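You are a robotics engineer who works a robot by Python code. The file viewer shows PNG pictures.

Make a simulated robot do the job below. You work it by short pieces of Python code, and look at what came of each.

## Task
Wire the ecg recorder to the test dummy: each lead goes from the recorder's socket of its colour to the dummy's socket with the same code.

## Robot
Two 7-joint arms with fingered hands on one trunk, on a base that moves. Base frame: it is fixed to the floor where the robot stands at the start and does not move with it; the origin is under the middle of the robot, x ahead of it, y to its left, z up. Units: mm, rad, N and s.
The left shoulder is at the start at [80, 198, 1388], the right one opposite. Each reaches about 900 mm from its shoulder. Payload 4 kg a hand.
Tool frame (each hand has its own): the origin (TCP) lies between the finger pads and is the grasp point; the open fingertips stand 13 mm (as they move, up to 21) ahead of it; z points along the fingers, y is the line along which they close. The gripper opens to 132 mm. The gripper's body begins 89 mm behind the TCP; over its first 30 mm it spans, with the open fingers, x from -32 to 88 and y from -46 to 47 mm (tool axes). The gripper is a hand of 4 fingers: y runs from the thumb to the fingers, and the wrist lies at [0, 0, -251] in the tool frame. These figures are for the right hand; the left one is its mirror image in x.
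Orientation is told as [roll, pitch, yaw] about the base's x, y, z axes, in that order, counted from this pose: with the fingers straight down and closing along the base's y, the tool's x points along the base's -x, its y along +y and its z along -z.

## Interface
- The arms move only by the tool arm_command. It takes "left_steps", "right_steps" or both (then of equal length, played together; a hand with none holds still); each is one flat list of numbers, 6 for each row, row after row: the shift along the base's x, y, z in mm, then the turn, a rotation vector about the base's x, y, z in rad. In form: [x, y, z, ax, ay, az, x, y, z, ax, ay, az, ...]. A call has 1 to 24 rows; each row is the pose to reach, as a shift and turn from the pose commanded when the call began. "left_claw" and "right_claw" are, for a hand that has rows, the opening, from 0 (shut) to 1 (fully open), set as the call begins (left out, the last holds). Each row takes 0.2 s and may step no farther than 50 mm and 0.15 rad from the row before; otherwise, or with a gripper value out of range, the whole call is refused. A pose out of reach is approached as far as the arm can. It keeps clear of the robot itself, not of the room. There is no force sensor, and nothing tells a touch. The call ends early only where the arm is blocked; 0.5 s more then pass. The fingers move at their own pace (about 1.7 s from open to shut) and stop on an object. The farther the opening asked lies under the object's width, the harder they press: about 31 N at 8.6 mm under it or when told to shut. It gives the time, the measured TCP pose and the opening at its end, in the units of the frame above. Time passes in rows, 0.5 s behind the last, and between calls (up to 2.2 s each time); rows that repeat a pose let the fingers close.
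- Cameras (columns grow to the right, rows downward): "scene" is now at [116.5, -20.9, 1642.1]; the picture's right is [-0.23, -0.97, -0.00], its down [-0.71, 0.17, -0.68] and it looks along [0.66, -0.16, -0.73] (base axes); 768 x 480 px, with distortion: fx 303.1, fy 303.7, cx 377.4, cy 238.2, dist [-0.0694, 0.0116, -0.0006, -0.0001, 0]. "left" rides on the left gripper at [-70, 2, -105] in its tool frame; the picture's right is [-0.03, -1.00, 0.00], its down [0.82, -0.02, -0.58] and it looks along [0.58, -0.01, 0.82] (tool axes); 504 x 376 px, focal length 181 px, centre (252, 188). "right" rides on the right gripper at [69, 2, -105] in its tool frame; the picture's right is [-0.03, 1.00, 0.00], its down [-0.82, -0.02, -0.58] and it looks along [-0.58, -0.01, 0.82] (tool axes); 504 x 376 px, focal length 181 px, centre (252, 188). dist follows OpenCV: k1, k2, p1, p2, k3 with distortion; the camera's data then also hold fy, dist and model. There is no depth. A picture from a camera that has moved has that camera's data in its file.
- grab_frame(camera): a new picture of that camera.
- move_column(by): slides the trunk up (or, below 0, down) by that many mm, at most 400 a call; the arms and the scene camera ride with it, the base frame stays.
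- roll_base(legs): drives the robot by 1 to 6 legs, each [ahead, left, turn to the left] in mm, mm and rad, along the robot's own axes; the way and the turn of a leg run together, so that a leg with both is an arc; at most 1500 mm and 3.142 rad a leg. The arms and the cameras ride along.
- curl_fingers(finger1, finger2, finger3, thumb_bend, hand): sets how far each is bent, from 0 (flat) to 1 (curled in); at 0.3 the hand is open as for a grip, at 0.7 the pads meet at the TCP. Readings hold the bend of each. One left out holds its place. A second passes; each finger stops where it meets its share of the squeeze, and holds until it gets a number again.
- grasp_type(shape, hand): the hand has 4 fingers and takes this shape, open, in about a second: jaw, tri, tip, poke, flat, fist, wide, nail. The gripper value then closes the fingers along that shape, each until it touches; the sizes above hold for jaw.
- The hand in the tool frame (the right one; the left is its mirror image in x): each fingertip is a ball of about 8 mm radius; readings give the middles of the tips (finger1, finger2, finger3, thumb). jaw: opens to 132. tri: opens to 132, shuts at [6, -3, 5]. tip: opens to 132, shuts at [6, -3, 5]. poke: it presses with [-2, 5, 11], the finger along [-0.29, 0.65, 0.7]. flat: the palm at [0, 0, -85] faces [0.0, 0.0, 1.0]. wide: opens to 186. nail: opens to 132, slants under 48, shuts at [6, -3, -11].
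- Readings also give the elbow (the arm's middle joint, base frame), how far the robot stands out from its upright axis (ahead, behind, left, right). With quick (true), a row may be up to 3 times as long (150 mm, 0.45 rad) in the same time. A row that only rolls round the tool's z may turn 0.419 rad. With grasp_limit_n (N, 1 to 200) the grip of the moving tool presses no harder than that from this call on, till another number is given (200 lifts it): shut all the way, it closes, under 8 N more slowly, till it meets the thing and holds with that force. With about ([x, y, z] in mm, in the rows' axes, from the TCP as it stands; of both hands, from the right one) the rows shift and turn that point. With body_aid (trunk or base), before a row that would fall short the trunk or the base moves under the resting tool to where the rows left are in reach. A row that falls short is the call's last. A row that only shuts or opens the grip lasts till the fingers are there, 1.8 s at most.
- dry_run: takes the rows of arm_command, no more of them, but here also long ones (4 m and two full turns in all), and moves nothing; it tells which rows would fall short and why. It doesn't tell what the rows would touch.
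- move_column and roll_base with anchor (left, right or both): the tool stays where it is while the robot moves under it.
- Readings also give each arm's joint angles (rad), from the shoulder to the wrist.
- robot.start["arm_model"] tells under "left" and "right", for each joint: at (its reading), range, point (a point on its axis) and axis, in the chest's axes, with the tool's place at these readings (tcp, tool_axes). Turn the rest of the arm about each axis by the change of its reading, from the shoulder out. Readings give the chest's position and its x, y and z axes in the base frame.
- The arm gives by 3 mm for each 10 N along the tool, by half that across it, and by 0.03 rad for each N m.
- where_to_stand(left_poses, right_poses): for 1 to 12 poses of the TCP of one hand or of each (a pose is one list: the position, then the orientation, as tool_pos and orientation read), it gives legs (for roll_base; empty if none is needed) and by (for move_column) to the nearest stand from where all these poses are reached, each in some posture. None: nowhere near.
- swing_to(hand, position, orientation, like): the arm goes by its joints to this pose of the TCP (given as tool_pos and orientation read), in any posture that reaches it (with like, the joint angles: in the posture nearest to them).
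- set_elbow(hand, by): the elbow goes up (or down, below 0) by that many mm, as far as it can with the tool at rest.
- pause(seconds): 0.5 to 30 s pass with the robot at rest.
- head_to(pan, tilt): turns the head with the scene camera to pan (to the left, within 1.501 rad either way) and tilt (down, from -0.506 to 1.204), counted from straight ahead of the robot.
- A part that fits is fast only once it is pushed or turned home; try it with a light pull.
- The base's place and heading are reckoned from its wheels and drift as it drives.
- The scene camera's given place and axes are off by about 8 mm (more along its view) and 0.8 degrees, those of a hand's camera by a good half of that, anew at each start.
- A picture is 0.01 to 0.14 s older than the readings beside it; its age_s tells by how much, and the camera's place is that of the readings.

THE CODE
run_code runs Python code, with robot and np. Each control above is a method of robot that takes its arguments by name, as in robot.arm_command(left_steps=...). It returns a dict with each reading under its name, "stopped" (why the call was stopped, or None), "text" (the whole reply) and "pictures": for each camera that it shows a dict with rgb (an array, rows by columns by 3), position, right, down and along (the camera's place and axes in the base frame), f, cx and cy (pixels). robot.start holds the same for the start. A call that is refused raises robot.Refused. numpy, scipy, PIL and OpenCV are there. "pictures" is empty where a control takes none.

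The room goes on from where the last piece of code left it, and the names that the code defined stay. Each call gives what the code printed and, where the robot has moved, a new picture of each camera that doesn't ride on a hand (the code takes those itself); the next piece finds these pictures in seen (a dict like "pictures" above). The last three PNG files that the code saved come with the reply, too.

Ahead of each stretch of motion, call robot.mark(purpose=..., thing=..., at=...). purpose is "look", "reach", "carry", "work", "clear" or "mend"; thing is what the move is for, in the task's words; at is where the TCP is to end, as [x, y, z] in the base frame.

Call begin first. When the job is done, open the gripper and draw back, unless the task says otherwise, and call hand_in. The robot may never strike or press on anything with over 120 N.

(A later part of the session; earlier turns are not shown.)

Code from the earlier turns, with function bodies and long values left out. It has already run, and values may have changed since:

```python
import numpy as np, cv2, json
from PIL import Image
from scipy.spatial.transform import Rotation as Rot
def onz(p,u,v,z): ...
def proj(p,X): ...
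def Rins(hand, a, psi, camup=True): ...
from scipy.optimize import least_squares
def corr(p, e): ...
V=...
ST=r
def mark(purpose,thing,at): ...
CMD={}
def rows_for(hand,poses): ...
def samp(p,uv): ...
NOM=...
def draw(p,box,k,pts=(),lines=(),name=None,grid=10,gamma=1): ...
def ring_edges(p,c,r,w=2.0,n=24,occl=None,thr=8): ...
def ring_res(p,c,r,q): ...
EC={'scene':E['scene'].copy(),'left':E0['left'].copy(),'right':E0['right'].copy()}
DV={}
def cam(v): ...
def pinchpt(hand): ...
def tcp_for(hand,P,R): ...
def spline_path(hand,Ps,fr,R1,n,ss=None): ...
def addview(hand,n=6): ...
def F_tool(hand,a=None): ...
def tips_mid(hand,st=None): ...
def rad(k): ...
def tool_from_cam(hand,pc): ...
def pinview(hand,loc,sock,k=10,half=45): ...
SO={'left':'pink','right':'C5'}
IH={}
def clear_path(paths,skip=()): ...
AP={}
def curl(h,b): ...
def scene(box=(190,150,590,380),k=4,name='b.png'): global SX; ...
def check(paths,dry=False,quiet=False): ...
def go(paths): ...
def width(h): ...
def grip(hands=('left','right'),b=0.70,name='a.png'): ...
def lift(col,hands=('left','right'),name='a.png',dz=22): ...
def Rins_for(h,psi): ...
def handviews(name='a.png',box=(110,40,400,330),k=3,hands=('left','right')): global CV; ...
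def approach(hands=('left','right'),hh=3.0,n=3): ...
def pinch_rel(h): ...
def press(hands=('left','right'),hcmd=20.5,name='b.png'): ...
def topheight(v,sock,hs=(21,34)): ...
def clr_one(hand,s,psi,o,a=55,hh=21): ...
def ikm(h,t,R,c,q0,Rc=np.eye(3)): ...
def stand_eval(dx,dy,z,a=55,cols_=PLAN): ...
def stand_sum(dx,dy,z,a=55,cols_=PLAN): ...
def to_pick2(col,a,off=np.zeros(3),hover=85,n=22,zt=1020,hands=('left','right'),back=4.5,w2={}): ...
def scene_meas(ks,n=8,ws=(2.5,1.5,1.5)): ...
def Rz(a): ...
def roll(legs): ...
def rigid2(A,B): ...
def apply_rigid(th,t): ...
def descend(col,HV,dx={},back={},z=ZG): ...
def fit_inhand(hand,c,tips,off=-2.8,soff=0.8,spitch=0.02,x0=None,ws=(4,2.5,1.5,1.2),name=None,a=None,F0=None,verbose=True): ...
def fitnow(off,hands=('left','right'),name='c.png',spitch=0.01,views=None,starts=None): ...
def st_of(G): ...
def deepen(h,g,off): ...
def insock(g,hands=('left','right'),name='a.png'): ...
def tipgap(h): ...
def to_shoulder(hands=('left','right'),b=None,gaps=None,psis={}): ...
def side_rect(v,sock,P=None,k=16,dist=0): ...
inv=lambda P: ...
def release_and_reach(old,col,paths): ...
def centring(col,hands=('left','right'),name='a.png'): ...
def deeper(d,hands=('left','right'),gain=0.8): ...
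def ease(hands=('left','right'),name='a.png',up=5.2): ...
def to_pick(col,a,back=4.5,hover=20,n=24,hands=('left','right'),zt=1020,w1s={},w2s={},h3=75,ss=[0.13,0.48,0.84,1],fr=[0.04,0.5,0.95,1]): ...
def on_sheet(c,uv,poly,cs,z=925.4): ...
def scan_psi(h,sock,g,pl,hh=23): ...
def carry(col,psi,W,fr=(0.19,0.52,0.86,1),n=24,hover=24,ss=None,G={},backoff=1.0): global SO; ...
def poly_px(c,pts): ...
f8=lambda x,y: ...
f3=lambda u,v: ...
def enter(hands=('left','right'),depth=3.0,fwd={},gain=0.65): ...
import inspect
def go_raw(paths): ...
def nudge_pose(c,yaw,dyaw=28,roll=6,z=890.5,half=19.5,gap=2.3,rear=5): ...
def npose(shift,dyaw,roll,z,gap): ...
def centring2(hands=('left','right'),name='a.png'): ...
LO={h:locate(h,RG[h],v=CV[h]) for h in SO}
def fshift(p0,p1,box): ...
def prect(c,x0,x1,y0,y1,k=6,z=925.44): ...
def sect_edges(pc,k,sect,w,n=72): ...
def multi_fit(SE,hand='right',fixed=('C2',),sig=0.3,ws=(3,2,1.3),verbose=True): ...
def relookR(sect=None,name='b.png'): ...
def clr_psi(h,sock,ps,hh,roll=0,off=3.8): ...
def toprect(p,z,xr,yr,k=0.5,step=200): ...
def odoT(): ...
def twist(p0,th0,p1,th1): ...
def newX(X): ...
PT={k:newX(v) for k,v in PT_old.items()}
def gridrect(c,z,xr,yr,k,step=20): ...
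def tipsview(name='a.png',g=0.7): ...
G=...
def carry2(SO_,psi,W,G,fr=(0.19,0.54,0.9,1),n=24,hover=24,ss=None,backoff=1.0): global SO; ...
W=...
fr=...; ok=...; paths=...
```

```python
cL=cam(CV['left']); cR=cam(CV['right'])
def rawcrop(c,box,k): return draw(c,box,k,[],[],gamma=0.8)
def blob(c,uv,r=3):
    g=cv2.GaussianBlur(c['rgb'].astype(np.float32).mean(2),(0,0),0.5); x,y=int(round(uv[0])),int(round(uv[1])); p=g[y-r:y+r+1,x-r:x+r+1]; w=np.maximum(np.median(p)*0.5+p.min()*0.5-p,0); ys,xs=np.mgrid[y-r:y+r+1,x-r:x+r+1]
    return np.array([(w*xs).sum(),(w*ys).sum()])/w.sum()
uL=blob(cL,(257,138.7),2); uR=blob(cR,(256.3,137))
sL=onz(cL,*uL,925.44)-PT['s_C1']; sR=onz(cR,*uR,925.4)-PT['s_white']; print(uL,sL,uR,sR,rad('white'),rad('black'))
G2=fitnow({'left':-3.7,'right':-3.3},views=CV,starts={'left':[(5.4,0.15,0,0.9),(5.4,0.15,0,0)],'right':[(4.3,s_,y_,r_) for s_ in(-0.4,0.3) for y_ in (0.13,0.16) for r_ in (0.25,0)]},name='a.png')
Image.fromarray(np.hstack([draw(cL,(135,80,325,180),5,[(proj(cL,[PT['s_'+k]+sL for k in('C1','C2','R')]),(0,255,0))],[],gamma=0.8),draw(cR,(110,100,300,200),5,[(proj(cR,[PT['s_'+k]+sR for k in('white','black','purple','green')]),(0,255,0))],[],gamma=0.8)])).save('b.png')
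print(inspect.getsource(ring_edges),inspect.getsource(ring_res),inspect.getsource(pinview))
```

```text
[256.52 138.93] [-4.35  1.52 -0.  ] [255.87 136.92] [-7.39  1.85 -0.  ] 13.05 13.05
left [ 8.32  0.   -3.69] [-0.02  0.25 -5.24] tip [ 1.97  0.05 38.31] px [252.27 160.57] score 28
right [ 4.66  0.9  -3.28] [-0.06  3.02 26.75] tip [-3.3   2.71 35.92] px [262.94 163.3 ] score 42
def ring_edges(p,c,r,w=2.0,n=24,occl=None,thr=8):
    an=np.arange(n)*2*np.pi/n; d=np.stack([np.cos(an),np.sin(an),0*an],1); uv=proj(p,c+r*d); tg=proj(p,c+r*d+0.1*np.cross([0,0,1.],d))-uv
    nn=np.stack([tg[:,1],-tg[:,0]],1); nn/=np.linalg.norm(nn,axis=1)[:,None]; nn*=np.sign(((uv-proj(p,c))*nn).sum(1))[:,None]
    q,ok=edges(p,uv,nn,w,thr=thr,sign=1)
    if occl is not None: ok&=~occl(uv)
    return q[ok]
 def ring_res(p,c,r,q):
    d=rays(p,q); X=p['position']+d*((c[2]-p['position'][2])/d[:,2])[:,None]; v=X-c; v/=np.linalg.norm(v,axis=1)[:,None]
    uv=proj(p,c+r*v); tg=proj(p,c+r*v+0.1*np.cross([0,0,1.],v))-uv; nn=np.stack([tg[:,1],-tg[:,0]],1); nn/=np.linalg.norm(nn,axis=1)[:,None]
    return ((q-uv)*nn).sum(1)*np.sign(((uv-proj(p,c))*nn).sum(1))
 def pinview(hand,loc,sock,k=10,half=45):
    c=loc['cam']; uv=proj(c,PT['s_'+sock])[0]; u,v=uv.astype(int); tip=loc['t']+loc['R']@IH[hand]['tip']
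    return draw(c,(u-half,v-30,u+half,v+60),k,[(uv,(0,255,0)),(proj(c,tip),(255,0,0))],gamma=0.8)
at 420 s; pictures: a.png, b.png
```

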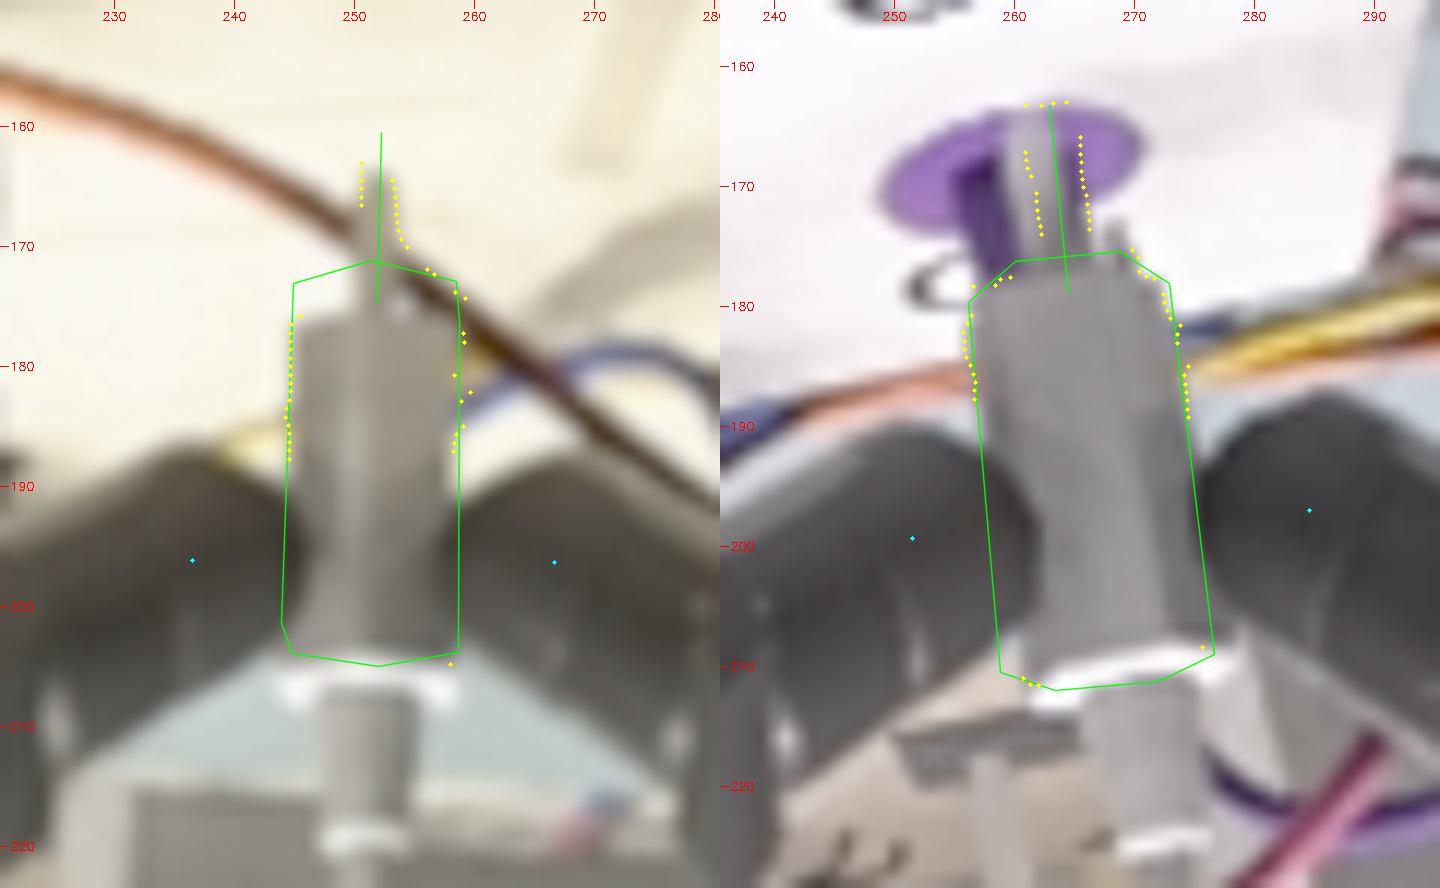

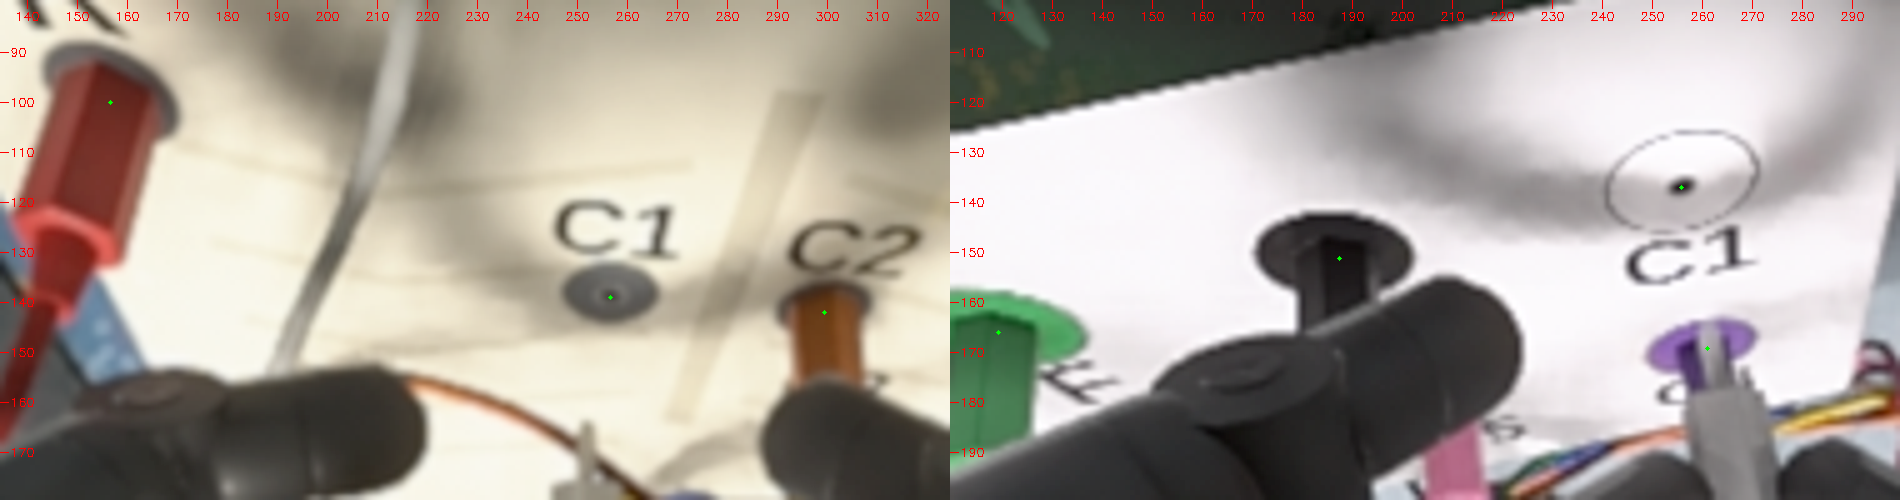

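```python
def ridge_edges(pc,X,r,w,n=48,sect=(0,360)):
    an=np.radians(np.linspace(sect[0],sect[1],n,endpoint=False)); d=np.stack([np.cos(an),np.sin(an),0*an],1); uv=proj(pc,X+r*d); tg=proj(pc,X+r*d+0.1*np.cross([0,0,1.],d))-uv
    nn=np.stack([tg[:,1],-tg[:,0]],1); nn/=np.linalg.norm(nn,axis=1)[:,None]; ss=np.arange(-w,w+0.01,0.1); out=[]
    for u,n_ in zip(uv,nn):
        f=lambda o:samp(pc,u+np.outer(ss+o,n_)).mean(1); pr=(f(-1.3)+f(1.3))/2-f(0); i=pr.argmax()
        if 0<i<len(ss)-1 and pr[i]>10: out.append(u+ss[i]*n_)
    return np.array(out).reshape(-1,2)
def sect_edges2(pc,X,k,sect,w,n=72):
    if k=='white': return ridge_edges(pc,X,rad(k),w,48,sect)
    def oc(P):
        Y=np.array([onz(pc,u,v,X[2]) for u,v in P]); th=np.degrees(np.arctan2(Y[:,1]-X[1],Y[:,0]-X[0]))%360
        return ~(((th-sect[0])%360)<=((sect[1]-sect[0])%360 or 360))|(P[:,0]<2)|(P[:,1]<2)
    return ring_edges(pc,X,rad(k),w,n,oc)
def group_fit(hand,SE,main,s0,sig_shift=6,ws=(3,2,1.3)):
    vs=list(SE); ks=sorted({k for v in vs for k in SE[v]}); nv=len(vs); C0=PT['s_'+main]
    x=np.r_[np.ravel([DV.get(v,np.zeros(7))[:6] for v in vs]),s0[0],s0[1],0,np.zeros(3*len(ks))]
    def XX(x,k): g=x[6*nv:6*nv+3]; o=x[6*nv+3:].reshape(-1,3)[ks.index(k)]; return C0+Rz(g[2])@(PT['s_'+k]-C0)+np.r_[g[:2]+o[:2],0],rad(k)+o[2]
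    for w in ws:
        Q={(i,k):sect_edges2(corr(V[v][2],EC[hand]+np.r_[x[6*i:6*i+6],0]),XX(x,k)[0],k,s,w) for i,v in enumerate(vs) for k,s in SE[v].items()}; Q={a:q for a,q in Q.items() if len(q)>=4}
        def f(x):
            cs=[corr(V[v][2],EC[hand]+np.r_[x[6*i:6*i+6],0]) for i,v in enumerate(vs)]; o=x[6*nv+3:].reshape(-1,3)
            return np.concatenate([ring_res(cs[i],*XX(x,k),q)/0.45 for (i,k),q in Q.items()]+[x[:6*nv]/np.tile([.8,.8,.8,.001,.001,.001],nv),x[6*nv:6*nv+3]/[sig_shift,sig_shift,0.01],np.ravel(o/np.array([[0.03 if k==main else 0.3]*2+[0.4 if k=='white' else 0.12] for k in ks]))])
        s=least_squares(f,x,loss='cauchy' if w<2 else 'soft_l1',x_scale='jac'); x=s.x
    out={}; newp={k:XX(x,k)[0] for k in ks}
    for i,v in enumerate(vs):
        DV[v]=np.r_[x[6*i:6*i+6],0]; pc=cam(v); t,R=tool_from_cam(hand,pc); out[v]=dict(v=v,t=t,R=R,cam=pc,Q={k:q for (j,k),q in Q.items() if j==i})
        print(v,'dv',DV[v][:3],{k:len(q) for k,q in out[v]['Q'].items()})
    print('shift',x[6*nv:6*nv+2],'yaw %.4f'%x[6*nv+2],dict(zip(ks,x[6*nv+3:].reshape(-1,3).round(2).tolist())),'med res %.2f'%(np.median(np.abs(s.fun))*.45))
    return out,newp,x[6*nv:6*nv+3]
SEg={'left':{CV['left']:{'C1':(0,360),'C2':(110,250),'R':(75,255)}},'right':{CV['right']:{'white':(0,360),'black':(70,290),'purple':(215,320),'green':(80,200)}}}
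GF={}
for h,s0 in (('left',sL),('right',sR)): GF[h]=group_fit(h,SEg[h],SO[h],s0)
Image.fromarray(np.hstack([draw(GF[h][0][CV[h]]['cam'],b_,5,[(q,(255,0,0)) for q in GF[h][0][CV[h]]['Q'].values()]+[(proj(GF[h][0][CV[h]]['cam'],list(GF[h][1].values())),(0,255,0))],[],gamma=0.8) for h,b_ in (('left',(135,80,325,180)),('right',(110,100,300,200)))])).save('b.png')
```

```text
L185 dv [-0.04  0.86 -0.12] {'C1': 72, 'C2': 29, 'R': 35}
shift [-3.88  1.62] yaw -0.0049 {'C1': [-0.0, 0.0, -0.16], 'C2': [0.24, 0.02, -0.03], 'R': [0.02, -0.03, -0.1]} med res 0.07
R186 dv [ 0.    0.18 -0.01] {'white': 47, 'black': 45, 'purple': 21, 'green': 25}
shift [-7.54  1.87] yaw 0.0019 {'black': [0.22, -0.52, -0.42], 'green': [-0.02, 0.05, 0.02], 'purple': [-0.03, -1.28, 0.01], 'white': [-0.0, 0.0, -0.36]} med res 0.07
at 420 s; pictures: b.png
```

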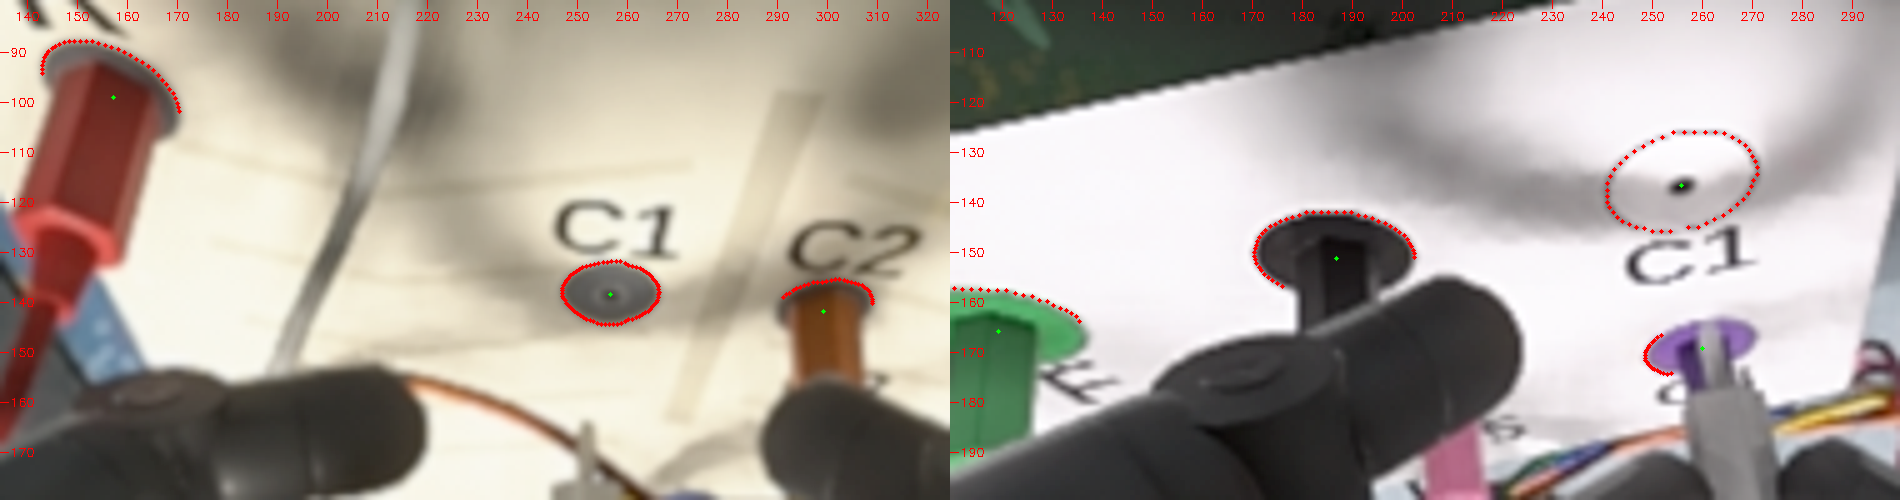

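```python
DUM=['R','L','N','F','C1','C2','C3','C4','C5','C6']; REC=[k[2:] for k in PT if k[0]=='s' and k[2:] not in DUM]
def apply_group(h):
    out,newp,g=GF[h]; C0=PT['s_'+SO[h]].copy()
    for k in (DUM if h=='left' else REC): PT['s_'+k]=newp[k] if k==SO[h] else C0+Rz(g[2])@(PT['s_'+k]-C0)+np.r_[g[:2],0]
for h in SO: apply_group(h); LO[h]=GF[h][0][CV[h]]
gR=dict(G['right']); pc_=gR['c']-gR['F'][:,0]*gR['x'][0]; Rr=Rot.from_rotvec(gR['F'][:,2]*0).as_matrix()
up_=F_tool('right',AP['right'])[:,2]
for dlt in (np.radians(1.1),-np.radians(1.1)):
    Rr=Rot.from_rotvec(up_*dlt).as_matrix(); tip=pc_+Rr@(gR['tip']-pc_); u_=proj(corr(NOM['right'],EC['right']),tip)[0]
    if u_[0]>260.4: gR.update(tip=tip,c=pc_+Rr@(gR['c']-pc_),F=Rr@gR['F']); print(u_); break
IH['left']=deepen('left',G['left'],-3.9); IH['right']=deepen('right',gR,-3.5)
SEn={'left':{'C1':(0,360),'C2':(110,250),'R':(75,255)},'right':{'white':(0,360),'black':(90,270),'green':(80,200)}}
def relook(hands=('left','right'),verbose=False):
    for h in hands:
        v=addview(h,4); S2={CV[h]:SEg[h][CV[h]],v:SEn[h]}
        GF[h]=group_fit(h,S2,SO[h],(0,0),sig_shift=1.0); apply_group(h); LO[h]=GF[h][0][v]
def fitview(name='b.png'):
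    Image.fromarray(np.hstack([draw(LO[h]['cam'],b_,5,[(q,(255,0,0)) for q in LO[h]['Q'].values()],[],gamma=0.8) for h,b_ in (('left',(125,95,320,225)),('right',(105,100,300,230)))])).save(name)
SEn['left']['C1']=(25,335); SEn['right']['white']=(25,335)
approach(n=3); fitview(); print([round(width(h),1) for h in CMD],{h:(LO[h]['t']-CMD[h][0]).round(1).tolist() for h in CMD})
```

```text
[261.1  163.98]
left C1 tip: fwd 3.48 left -3.66 up 24.69  tilt fwd -0.4 left 0.0 deg
right white tip: fwd 5.52 left -1.51 up 23.28  tilt fwd -0.1 left 1.1 deg
L185 dv [0.03 0.79 0.05] {'C1': 72, 'C2': 29, 'R': 35}
L187 dv [-0.06  1.1  -1.03] {'C1': 59, 'C2': 21, 'R': 35}
shift [0.03 0.03] yaw -0.0015 {'C1': [-0.0, -0.0, -0.15], 'C2': [0.06, 0.07, -0.04], 'R': [0.04, 0.06, -0.16]} med res 0.08
R186 dv [0.13 0.26 0.24] {'white': 47, 'black': 45, 'purple': 21, 'green': 25}
R188 dv [-0.21 -0.35 -0.8 ] {'white': 45, 'black': 4, 'green': 22}
shift [0.33 0.09] yaw -0.0006 {'black': [0.16, -0.51, -0.42], 'green': [-0.03, 0.07, 0.02], 'purple': [-0.05, -1.25, 0.01], 'white': [-0.0, 0.0, -0.39]} med res 0.08
left C1 tip: fwd 0.52 left -0.58 up 3.98  tilt fwd 0.3 left 0.0 deg
right white tip: fwd 0.16 left 0.27 up 3.69  tilt fwd 0.1 left -0.0 deg
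[24.0, 24.6] {'left': [1.3, -2.1, 1.8], 'right': [-0.5, 0.8, 0.2]}
at 421 s; pictures: scene, a.png, b.png
```

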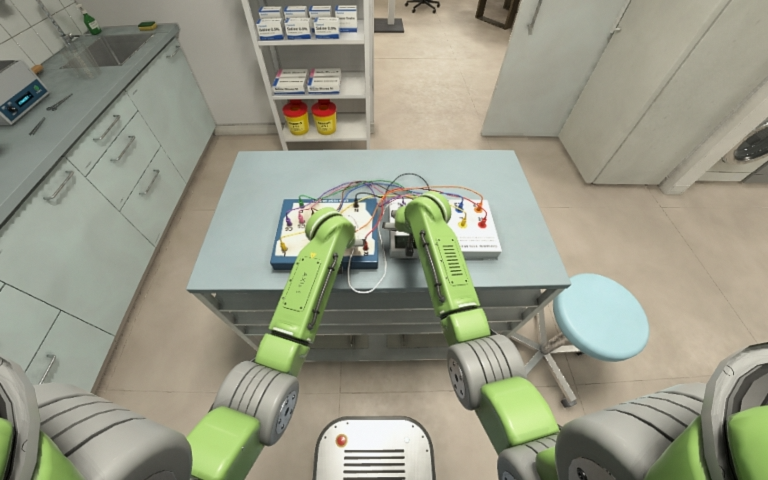

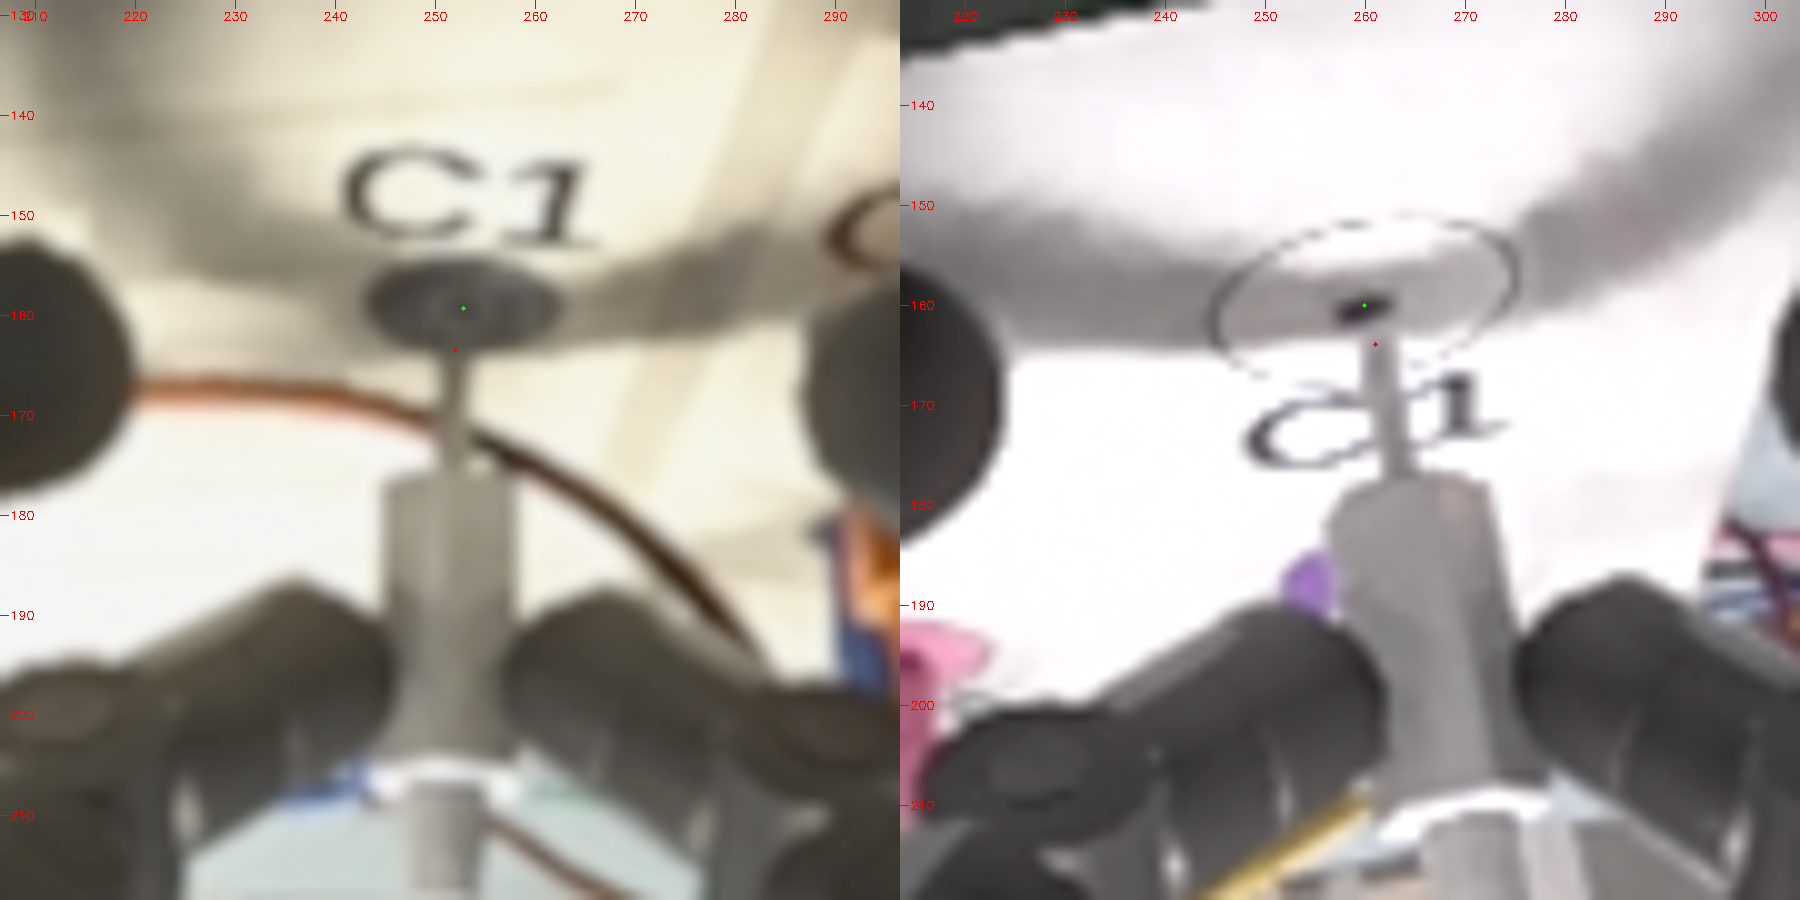

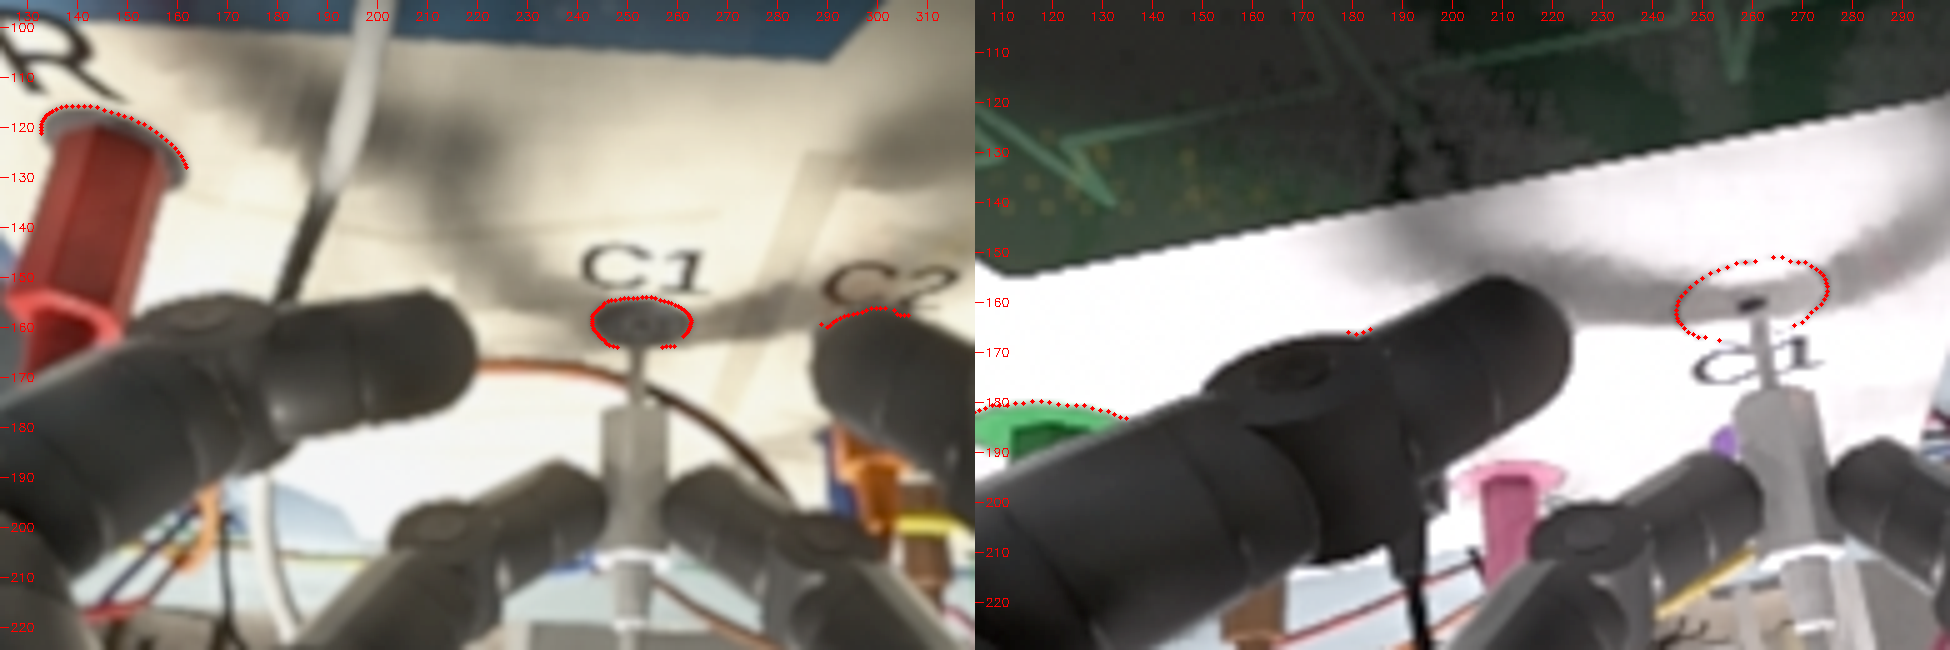

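```python
SEn={'left':{'C1':(25,335),'R':(75,255)},'right':{'white':(25,335),'green':(90,200)}}
for h in SO:
    v=LO[h]['v']; GF[h]=group_fit(h,{CV[h]:SEg[h][CV[h]],v:SEn[h]},SO[h],(0,0),sig_shift=1.0); apply_group(h); LO[h]=GF[h][0][v]
SEn['left']['C1']=(40,320); SEn['right']['white']=(40,320)
enter(depth=4.8,gain=0.8); fitview()
```

```text
L185 dv [0.02 0.79 0.05] {'C1': 72, 'C2': 29, 'R': 35}
L187 dv [-0.03  1.09 -1.13] {'C1': 60, 'R': 35}
shift [0.01 0.  ] yaw -0.0008 {'C1': [-0.0, -0.0, -0.14], 'C2': [0.15, -0.0, -0.02], 'R': [0.07, 0.02, -0.16]} med res 0.07
R186 dv [0.17 0.31 0.38] {'white': 47, 'black': 45, 'purple': 21, 'green': 25}
R188 dv [-0.19 -0.31 -0.81] {'white': 45, 'green': 22}
shift [0.13 0.02] yaw 0.0001 {'black': [0.22, -0.52, -0.42], 'green': [-0.04, 0.06, 0.02], 'purple': [-0.03, -1.25, 0.01], 'white': [-0.0, 0.0, -0.39]} med res 0.08
left C1 tip: fwd 0.40 left -0.55 up 4.01  tilt fwd 0.3 left 0.0 deg
right white tip: fwd 0.04 left 0.27 up 3.74  tilt fwd 0.1 left -0.0 deg
L185 dv [-0.23  0.85  0.1 ] {'C1': 72, 'C2': 29, 'R': 35}
L189 dv [ 0.5   0.22 -0.82] {'C1': 55, 'R': 35}
shift [ 0.1  -0.24] yaw 0.0005 {'C1': [-0.0, -0.0, -0.14], 'C2': [0.17, 0.0, -0.02], 'R': [0.08, -0.0, -0.14]} med res 0.08
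R186 dv [0.36 0.24 0.25] {'white': 47, 'black': 45, 'purple': 21, 'green': 25}
R190 dv [-0.74 -0.04 -0.23] {'white': 47, 'green': 14}
shift [-0.1   0.22] yaw 0.0002 {'black': [0.21, -0.53, -0.41], 'green': [-0.04, 0.05, 0.03], 'purple': [-0.03, -1.26, 0.01], 'white': [-0.0, 0.0, -0.37]} med res 0.08
left C1 tip: fwd -0.89 left 0.31 up -2.77  tilt fwd 0.4 left 0.1 deg
   lag [ 0.21 -2.01  3.84] width 24.0
right white tip: fwd -0.38 left -0.19 up -4.42  tilt fwd 0.3 left -0.1 deg
   lag [-1.05  0.78  0.57] width 24.6
at 423 s; pictures: scene, a.png, b.png
```

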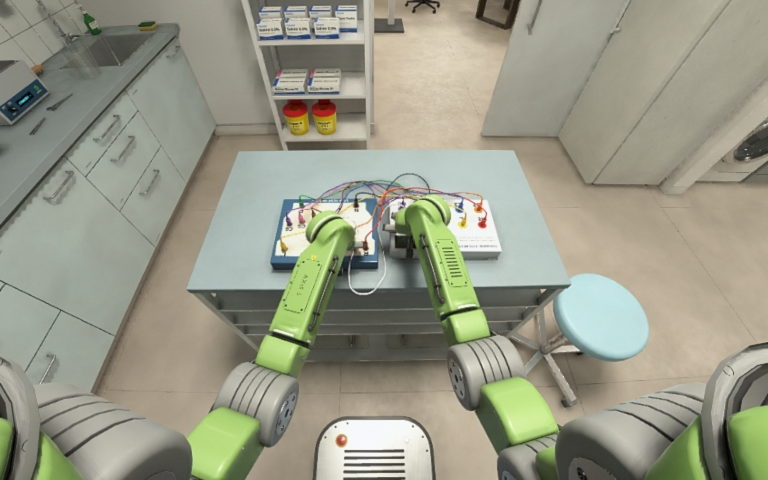

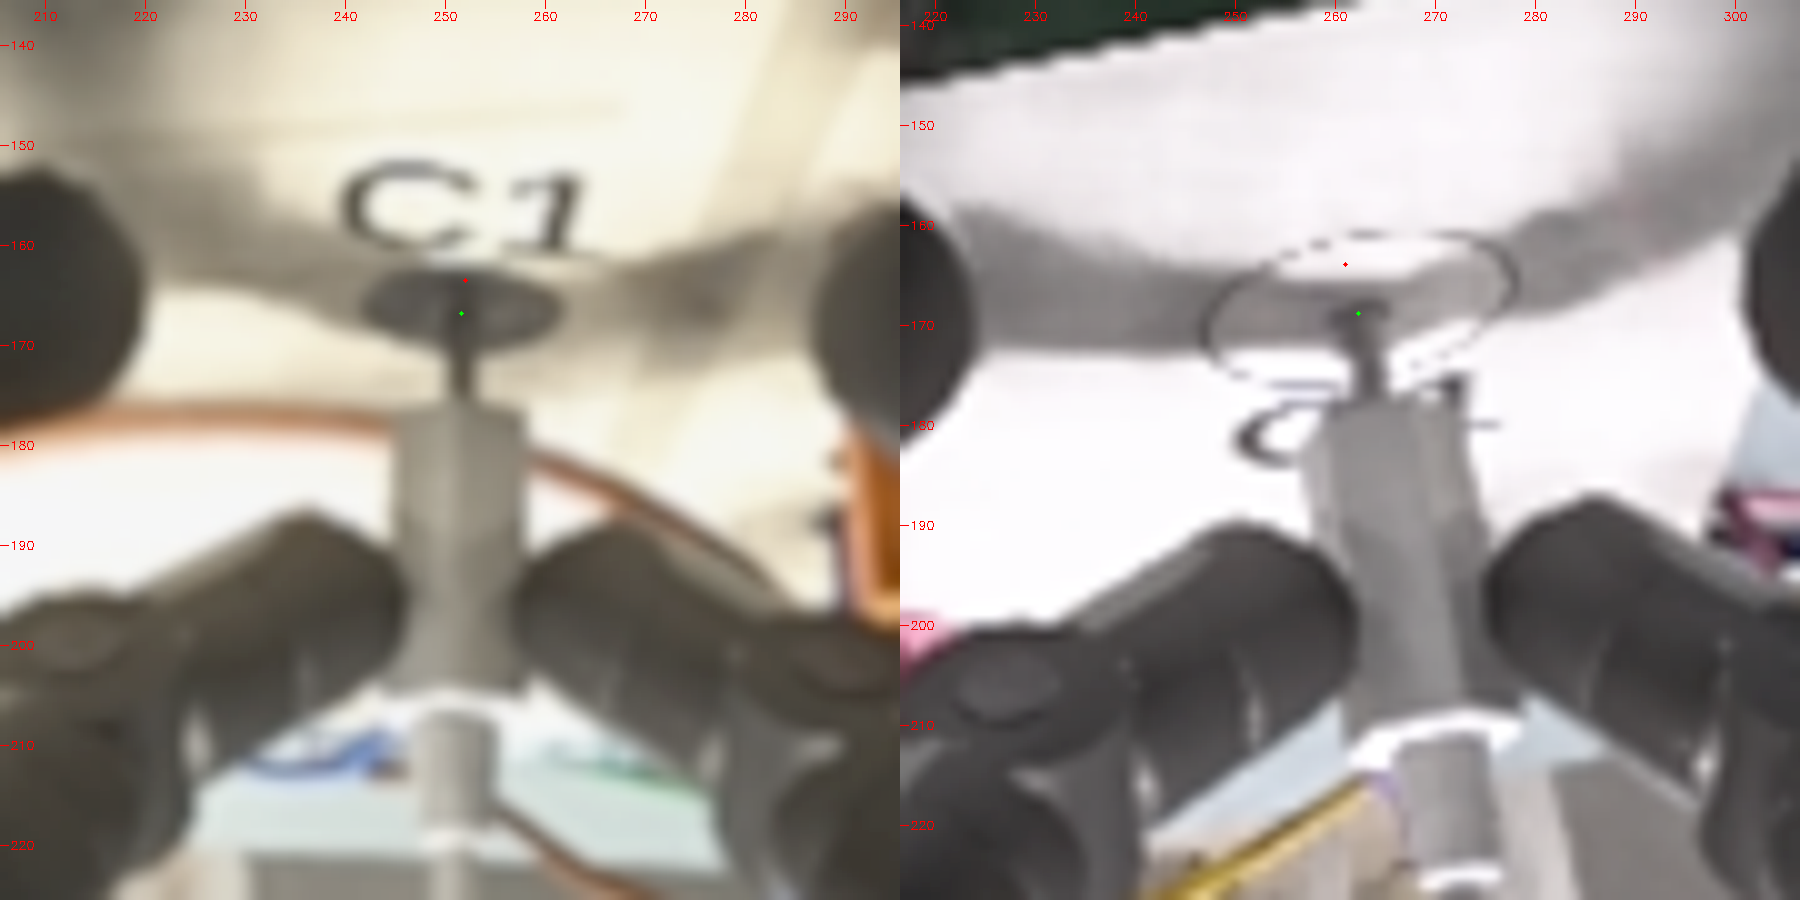

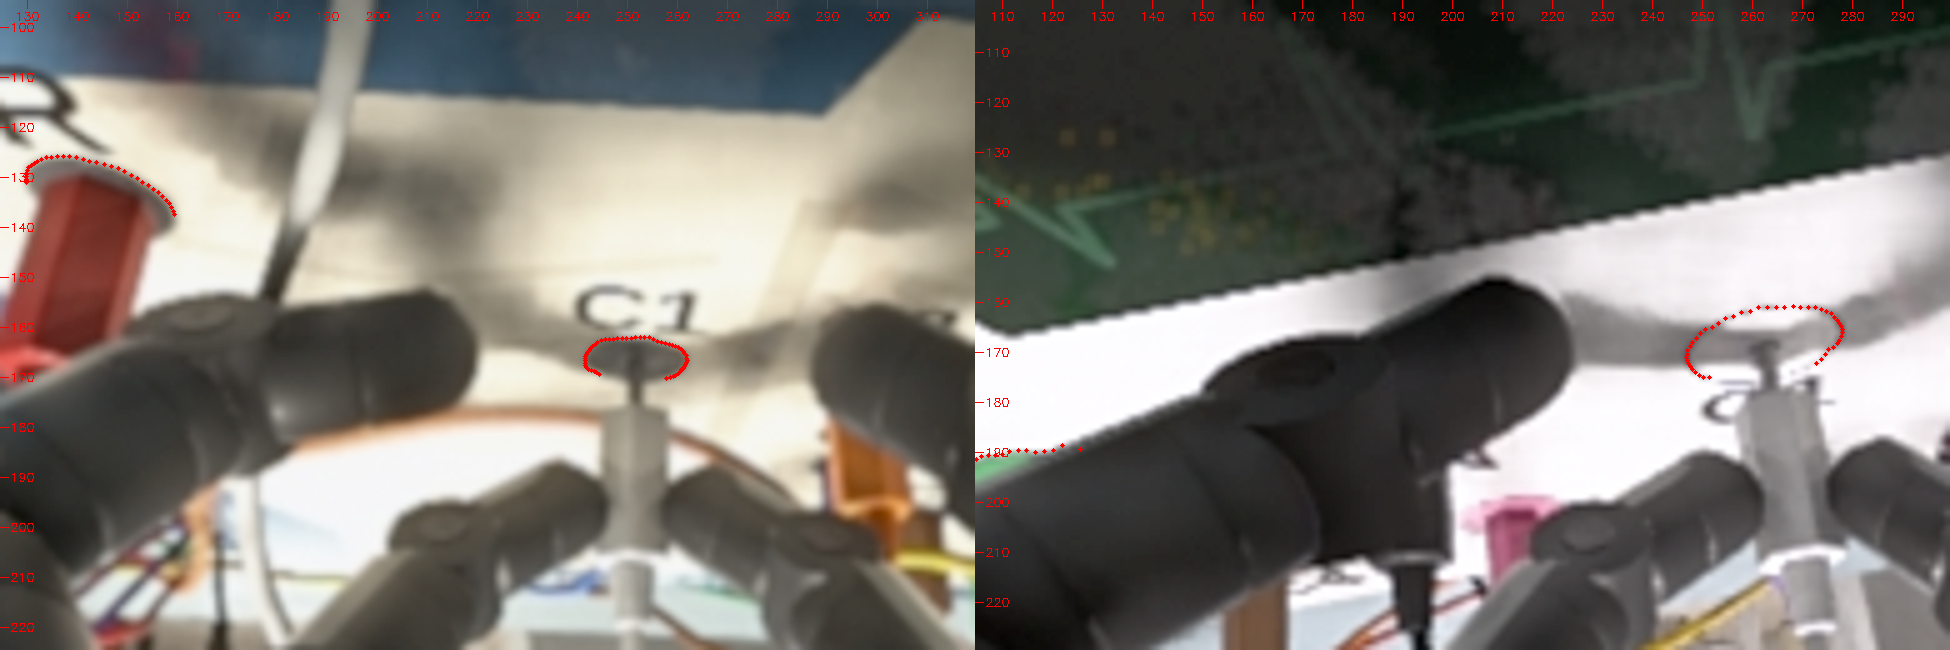

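```python
SEn={'left':{'C1':(60,300),'R':(75,255)},'right':{'white':(50,310)}}
deeper({'left':4.0,'right':2.7},gain=0.6)
Image.fromarray(np.hstack([side_rect(LO[h]['v'],SO[h],k=16) for h in SO])).save('b.png')
```

```text
L185 dv [0.14 0.84 0.09] {'C1': 72, 'C2': 29, 'R': 35}
L191 dv [-0.48  1.26 -0.75] {'C1': 49, 'R': 37}
shift [-0.02  0.38] yaw -0.0001 {'C1': [-0.0, 0.0, -0.1], 'C2': [0.15, 0.01, -0.02], 'R': [0.07, 0.0, -0.14]} med res 0.08
R186 dv [0.03 0.26 0.18] {'white': 47, 'black': 45, 'purple': 21, 'green': 25}
R192 dv [ 0.21 -0.11 -0.17] {'white': 47}
shift [-0.13 -0.34] yaw 0.0005 {'black': [0.21, -0.52, -0.41], 'green': [-0.03, 0.05, 0.03], 'purple': [-0.03, -1.28, 0.01], 'white': [-0.0, 0.0, -0.37]} med res 0.07
left C1 tip: fwd 0.27 left 0.35 up -7.28  tilt fwd 0.6 left 0.1 deg
   lag [ 0.51 -1.43  3.26] width 22.9
right white tip: fwd 0.12 left 0.34 up -5.48  tilt fwd 0.2 left -0.1 deg
   lag [-1.13  0.8   2.24] width 24.6
{'left': np.float64(6.7206285516207345), 'right': np.float64(8.52474396400055)}
left C1 gap 5.27 pitch,yaw,roll [-0.02 -0.58  2.02] side -0.10 | pinch fwd -4.1 left -0.1 up 24.9 width 22.9
right white gap 8.26 pitch,yaw,roll [ -0.06  -0.84 -21.84] side -0.25 | pinch fwd -3.5 left 0.7 up 25.5 width 24.6
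at 424 s; pictures: scene, a.png, b.png
```

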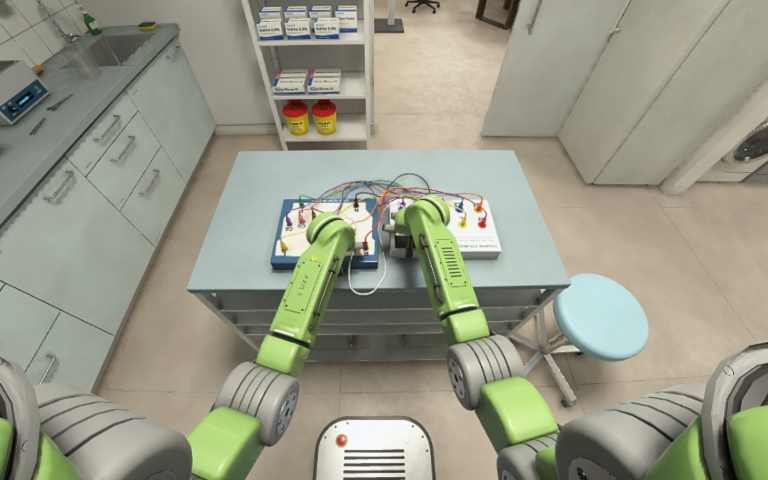

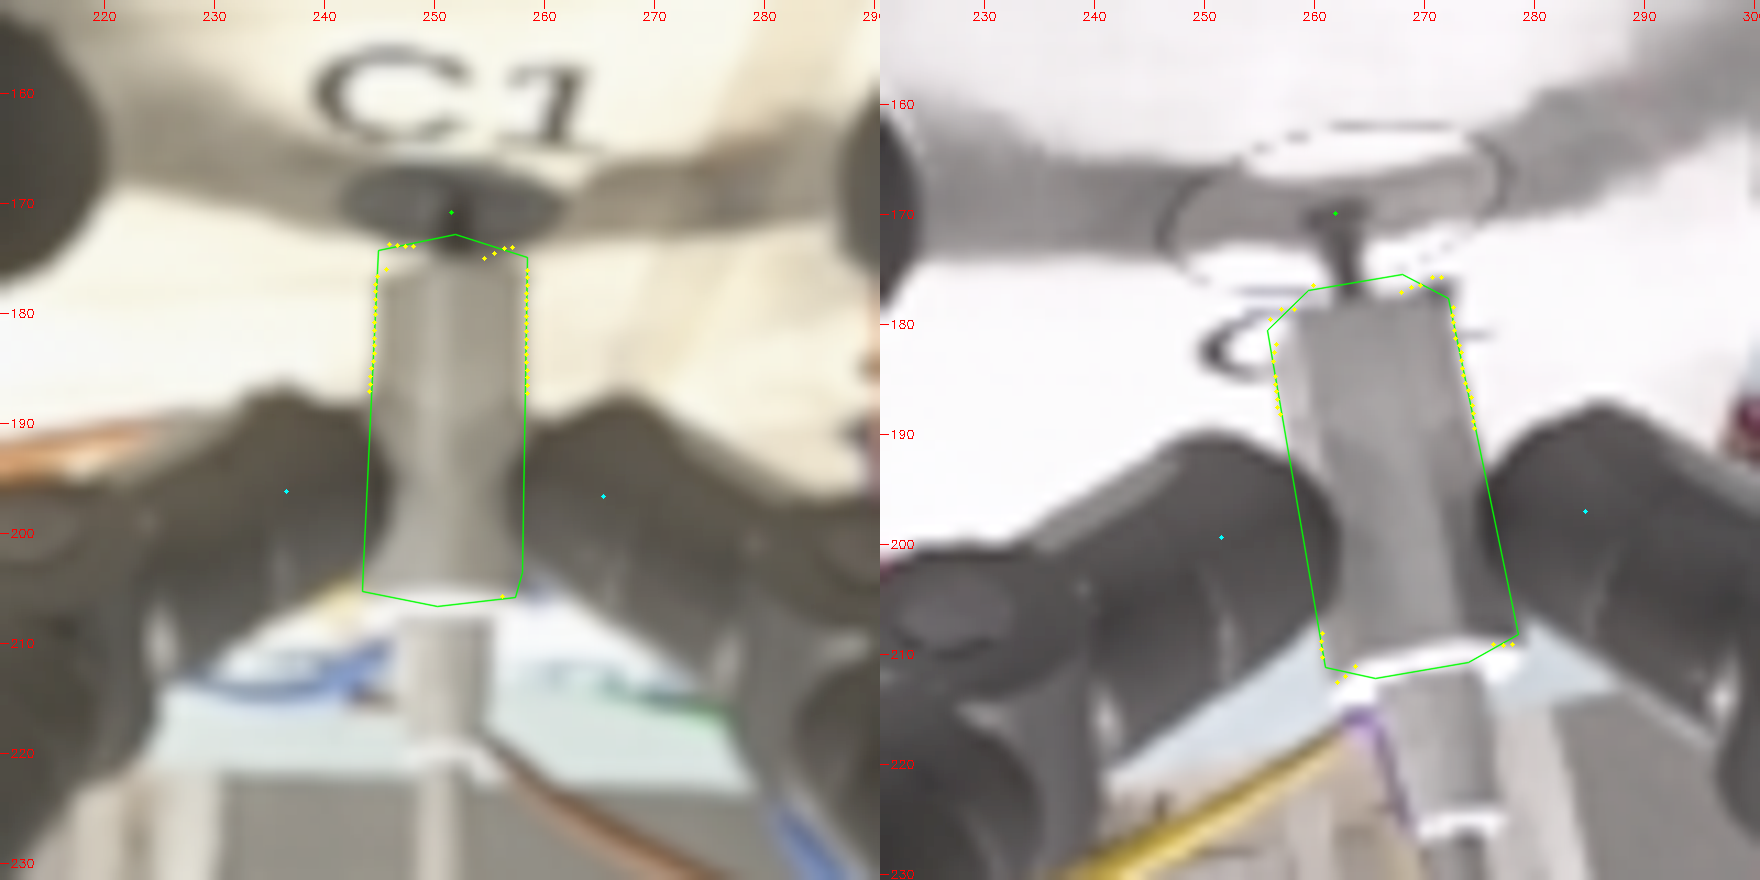

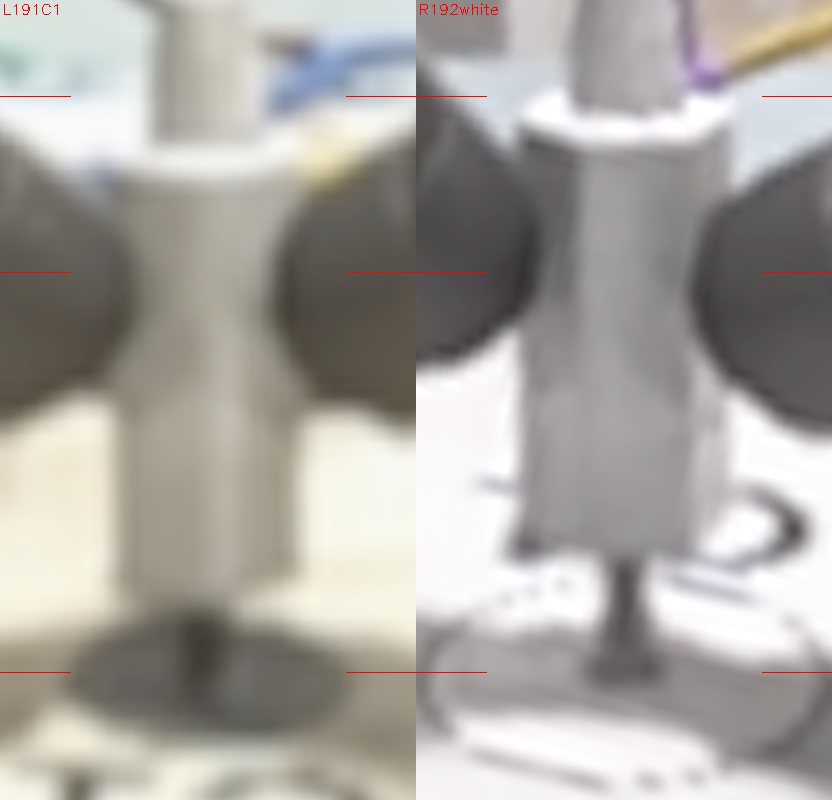

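```python
tp={h:[(tcp_for(h,PT['s_'+SO[h]]+[0,0,hh],Rins(h,np.radians(57),np.radians(ps))),Rins(h,np.radians(57),np.radians(ps))) for hh in (40,29)] for h,ps in (('left',4),('right',-2))}
clear_path(tp)
SEn={'left':{'C1':(70,290),'R':(75,255)},'right':{'white':(60,300),'green':(90,200)}}
to_shoulder(b=33,gaps={'left':7.0,'right':8.8},psis={'left':4,'right':-2})
Image.fromarray(np.hstack([side_rect(LO[h]['v'],SO[h],k=16) for h in SO])).save('b.png'); fitview('c.png')
```

```text
left {'table': '60@1', 'box': '14@1', 'plugs': '6@1'}
right {'table': '59@1', 'box': '14@1', 'plugs': '18@1'}
hands apart 57
L185 dv [ 0.23  0.77 -0.14] {'C1': 72, 'C2': 29, 'R': 35}
L193 dv [-0.35  1.03 -0.04] {'C1': 45, 'R': 37}
shift [-0.23  0.09] yaw 0.0000 {'C1': [-0.0, 0.0, -0.14], 'C2': [0.16, 0.01, -0.02], 'R': [0.06, -0.02, -0.14]} med res 0.07
R186 dv [0.28 0.22 0.27] {'white': 47, 'black': 45, 'purple': 21, 'green': 25}
R194 dv [-1.25 -0.03 -1.33] {'white': 48, 'green': 23}
shift [0.05 0.26] yaw 0.0005 {'black': [0.2, -0.51, -0.42], 'green': [-0.03, 0.07, 0.02], 'purple': [-0.03, -1.3, 0.01], 'white': [-0.0, 0.0, -0.39]} med res 0.07
left pinch [ 0.83  0.88 40.17]
right pinch [ 0.65 -0.98 39.8 ]
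left C1 gap 6.94 pitch,yaw,roll [ 0.85  0.36 -0.41] side 0.21 | pinch fwd -0.0 left 0.2 up 40.6 width 34.8
right white gap 17.21 pitch,yaw,roll [23.49 -1.6  -0.7 ] side -0.07 | pinch fwd -0.3 left -0.5 up 40.4 width 36.7
at 427 s; pictures: scene, a.png, b.png, c.png
```

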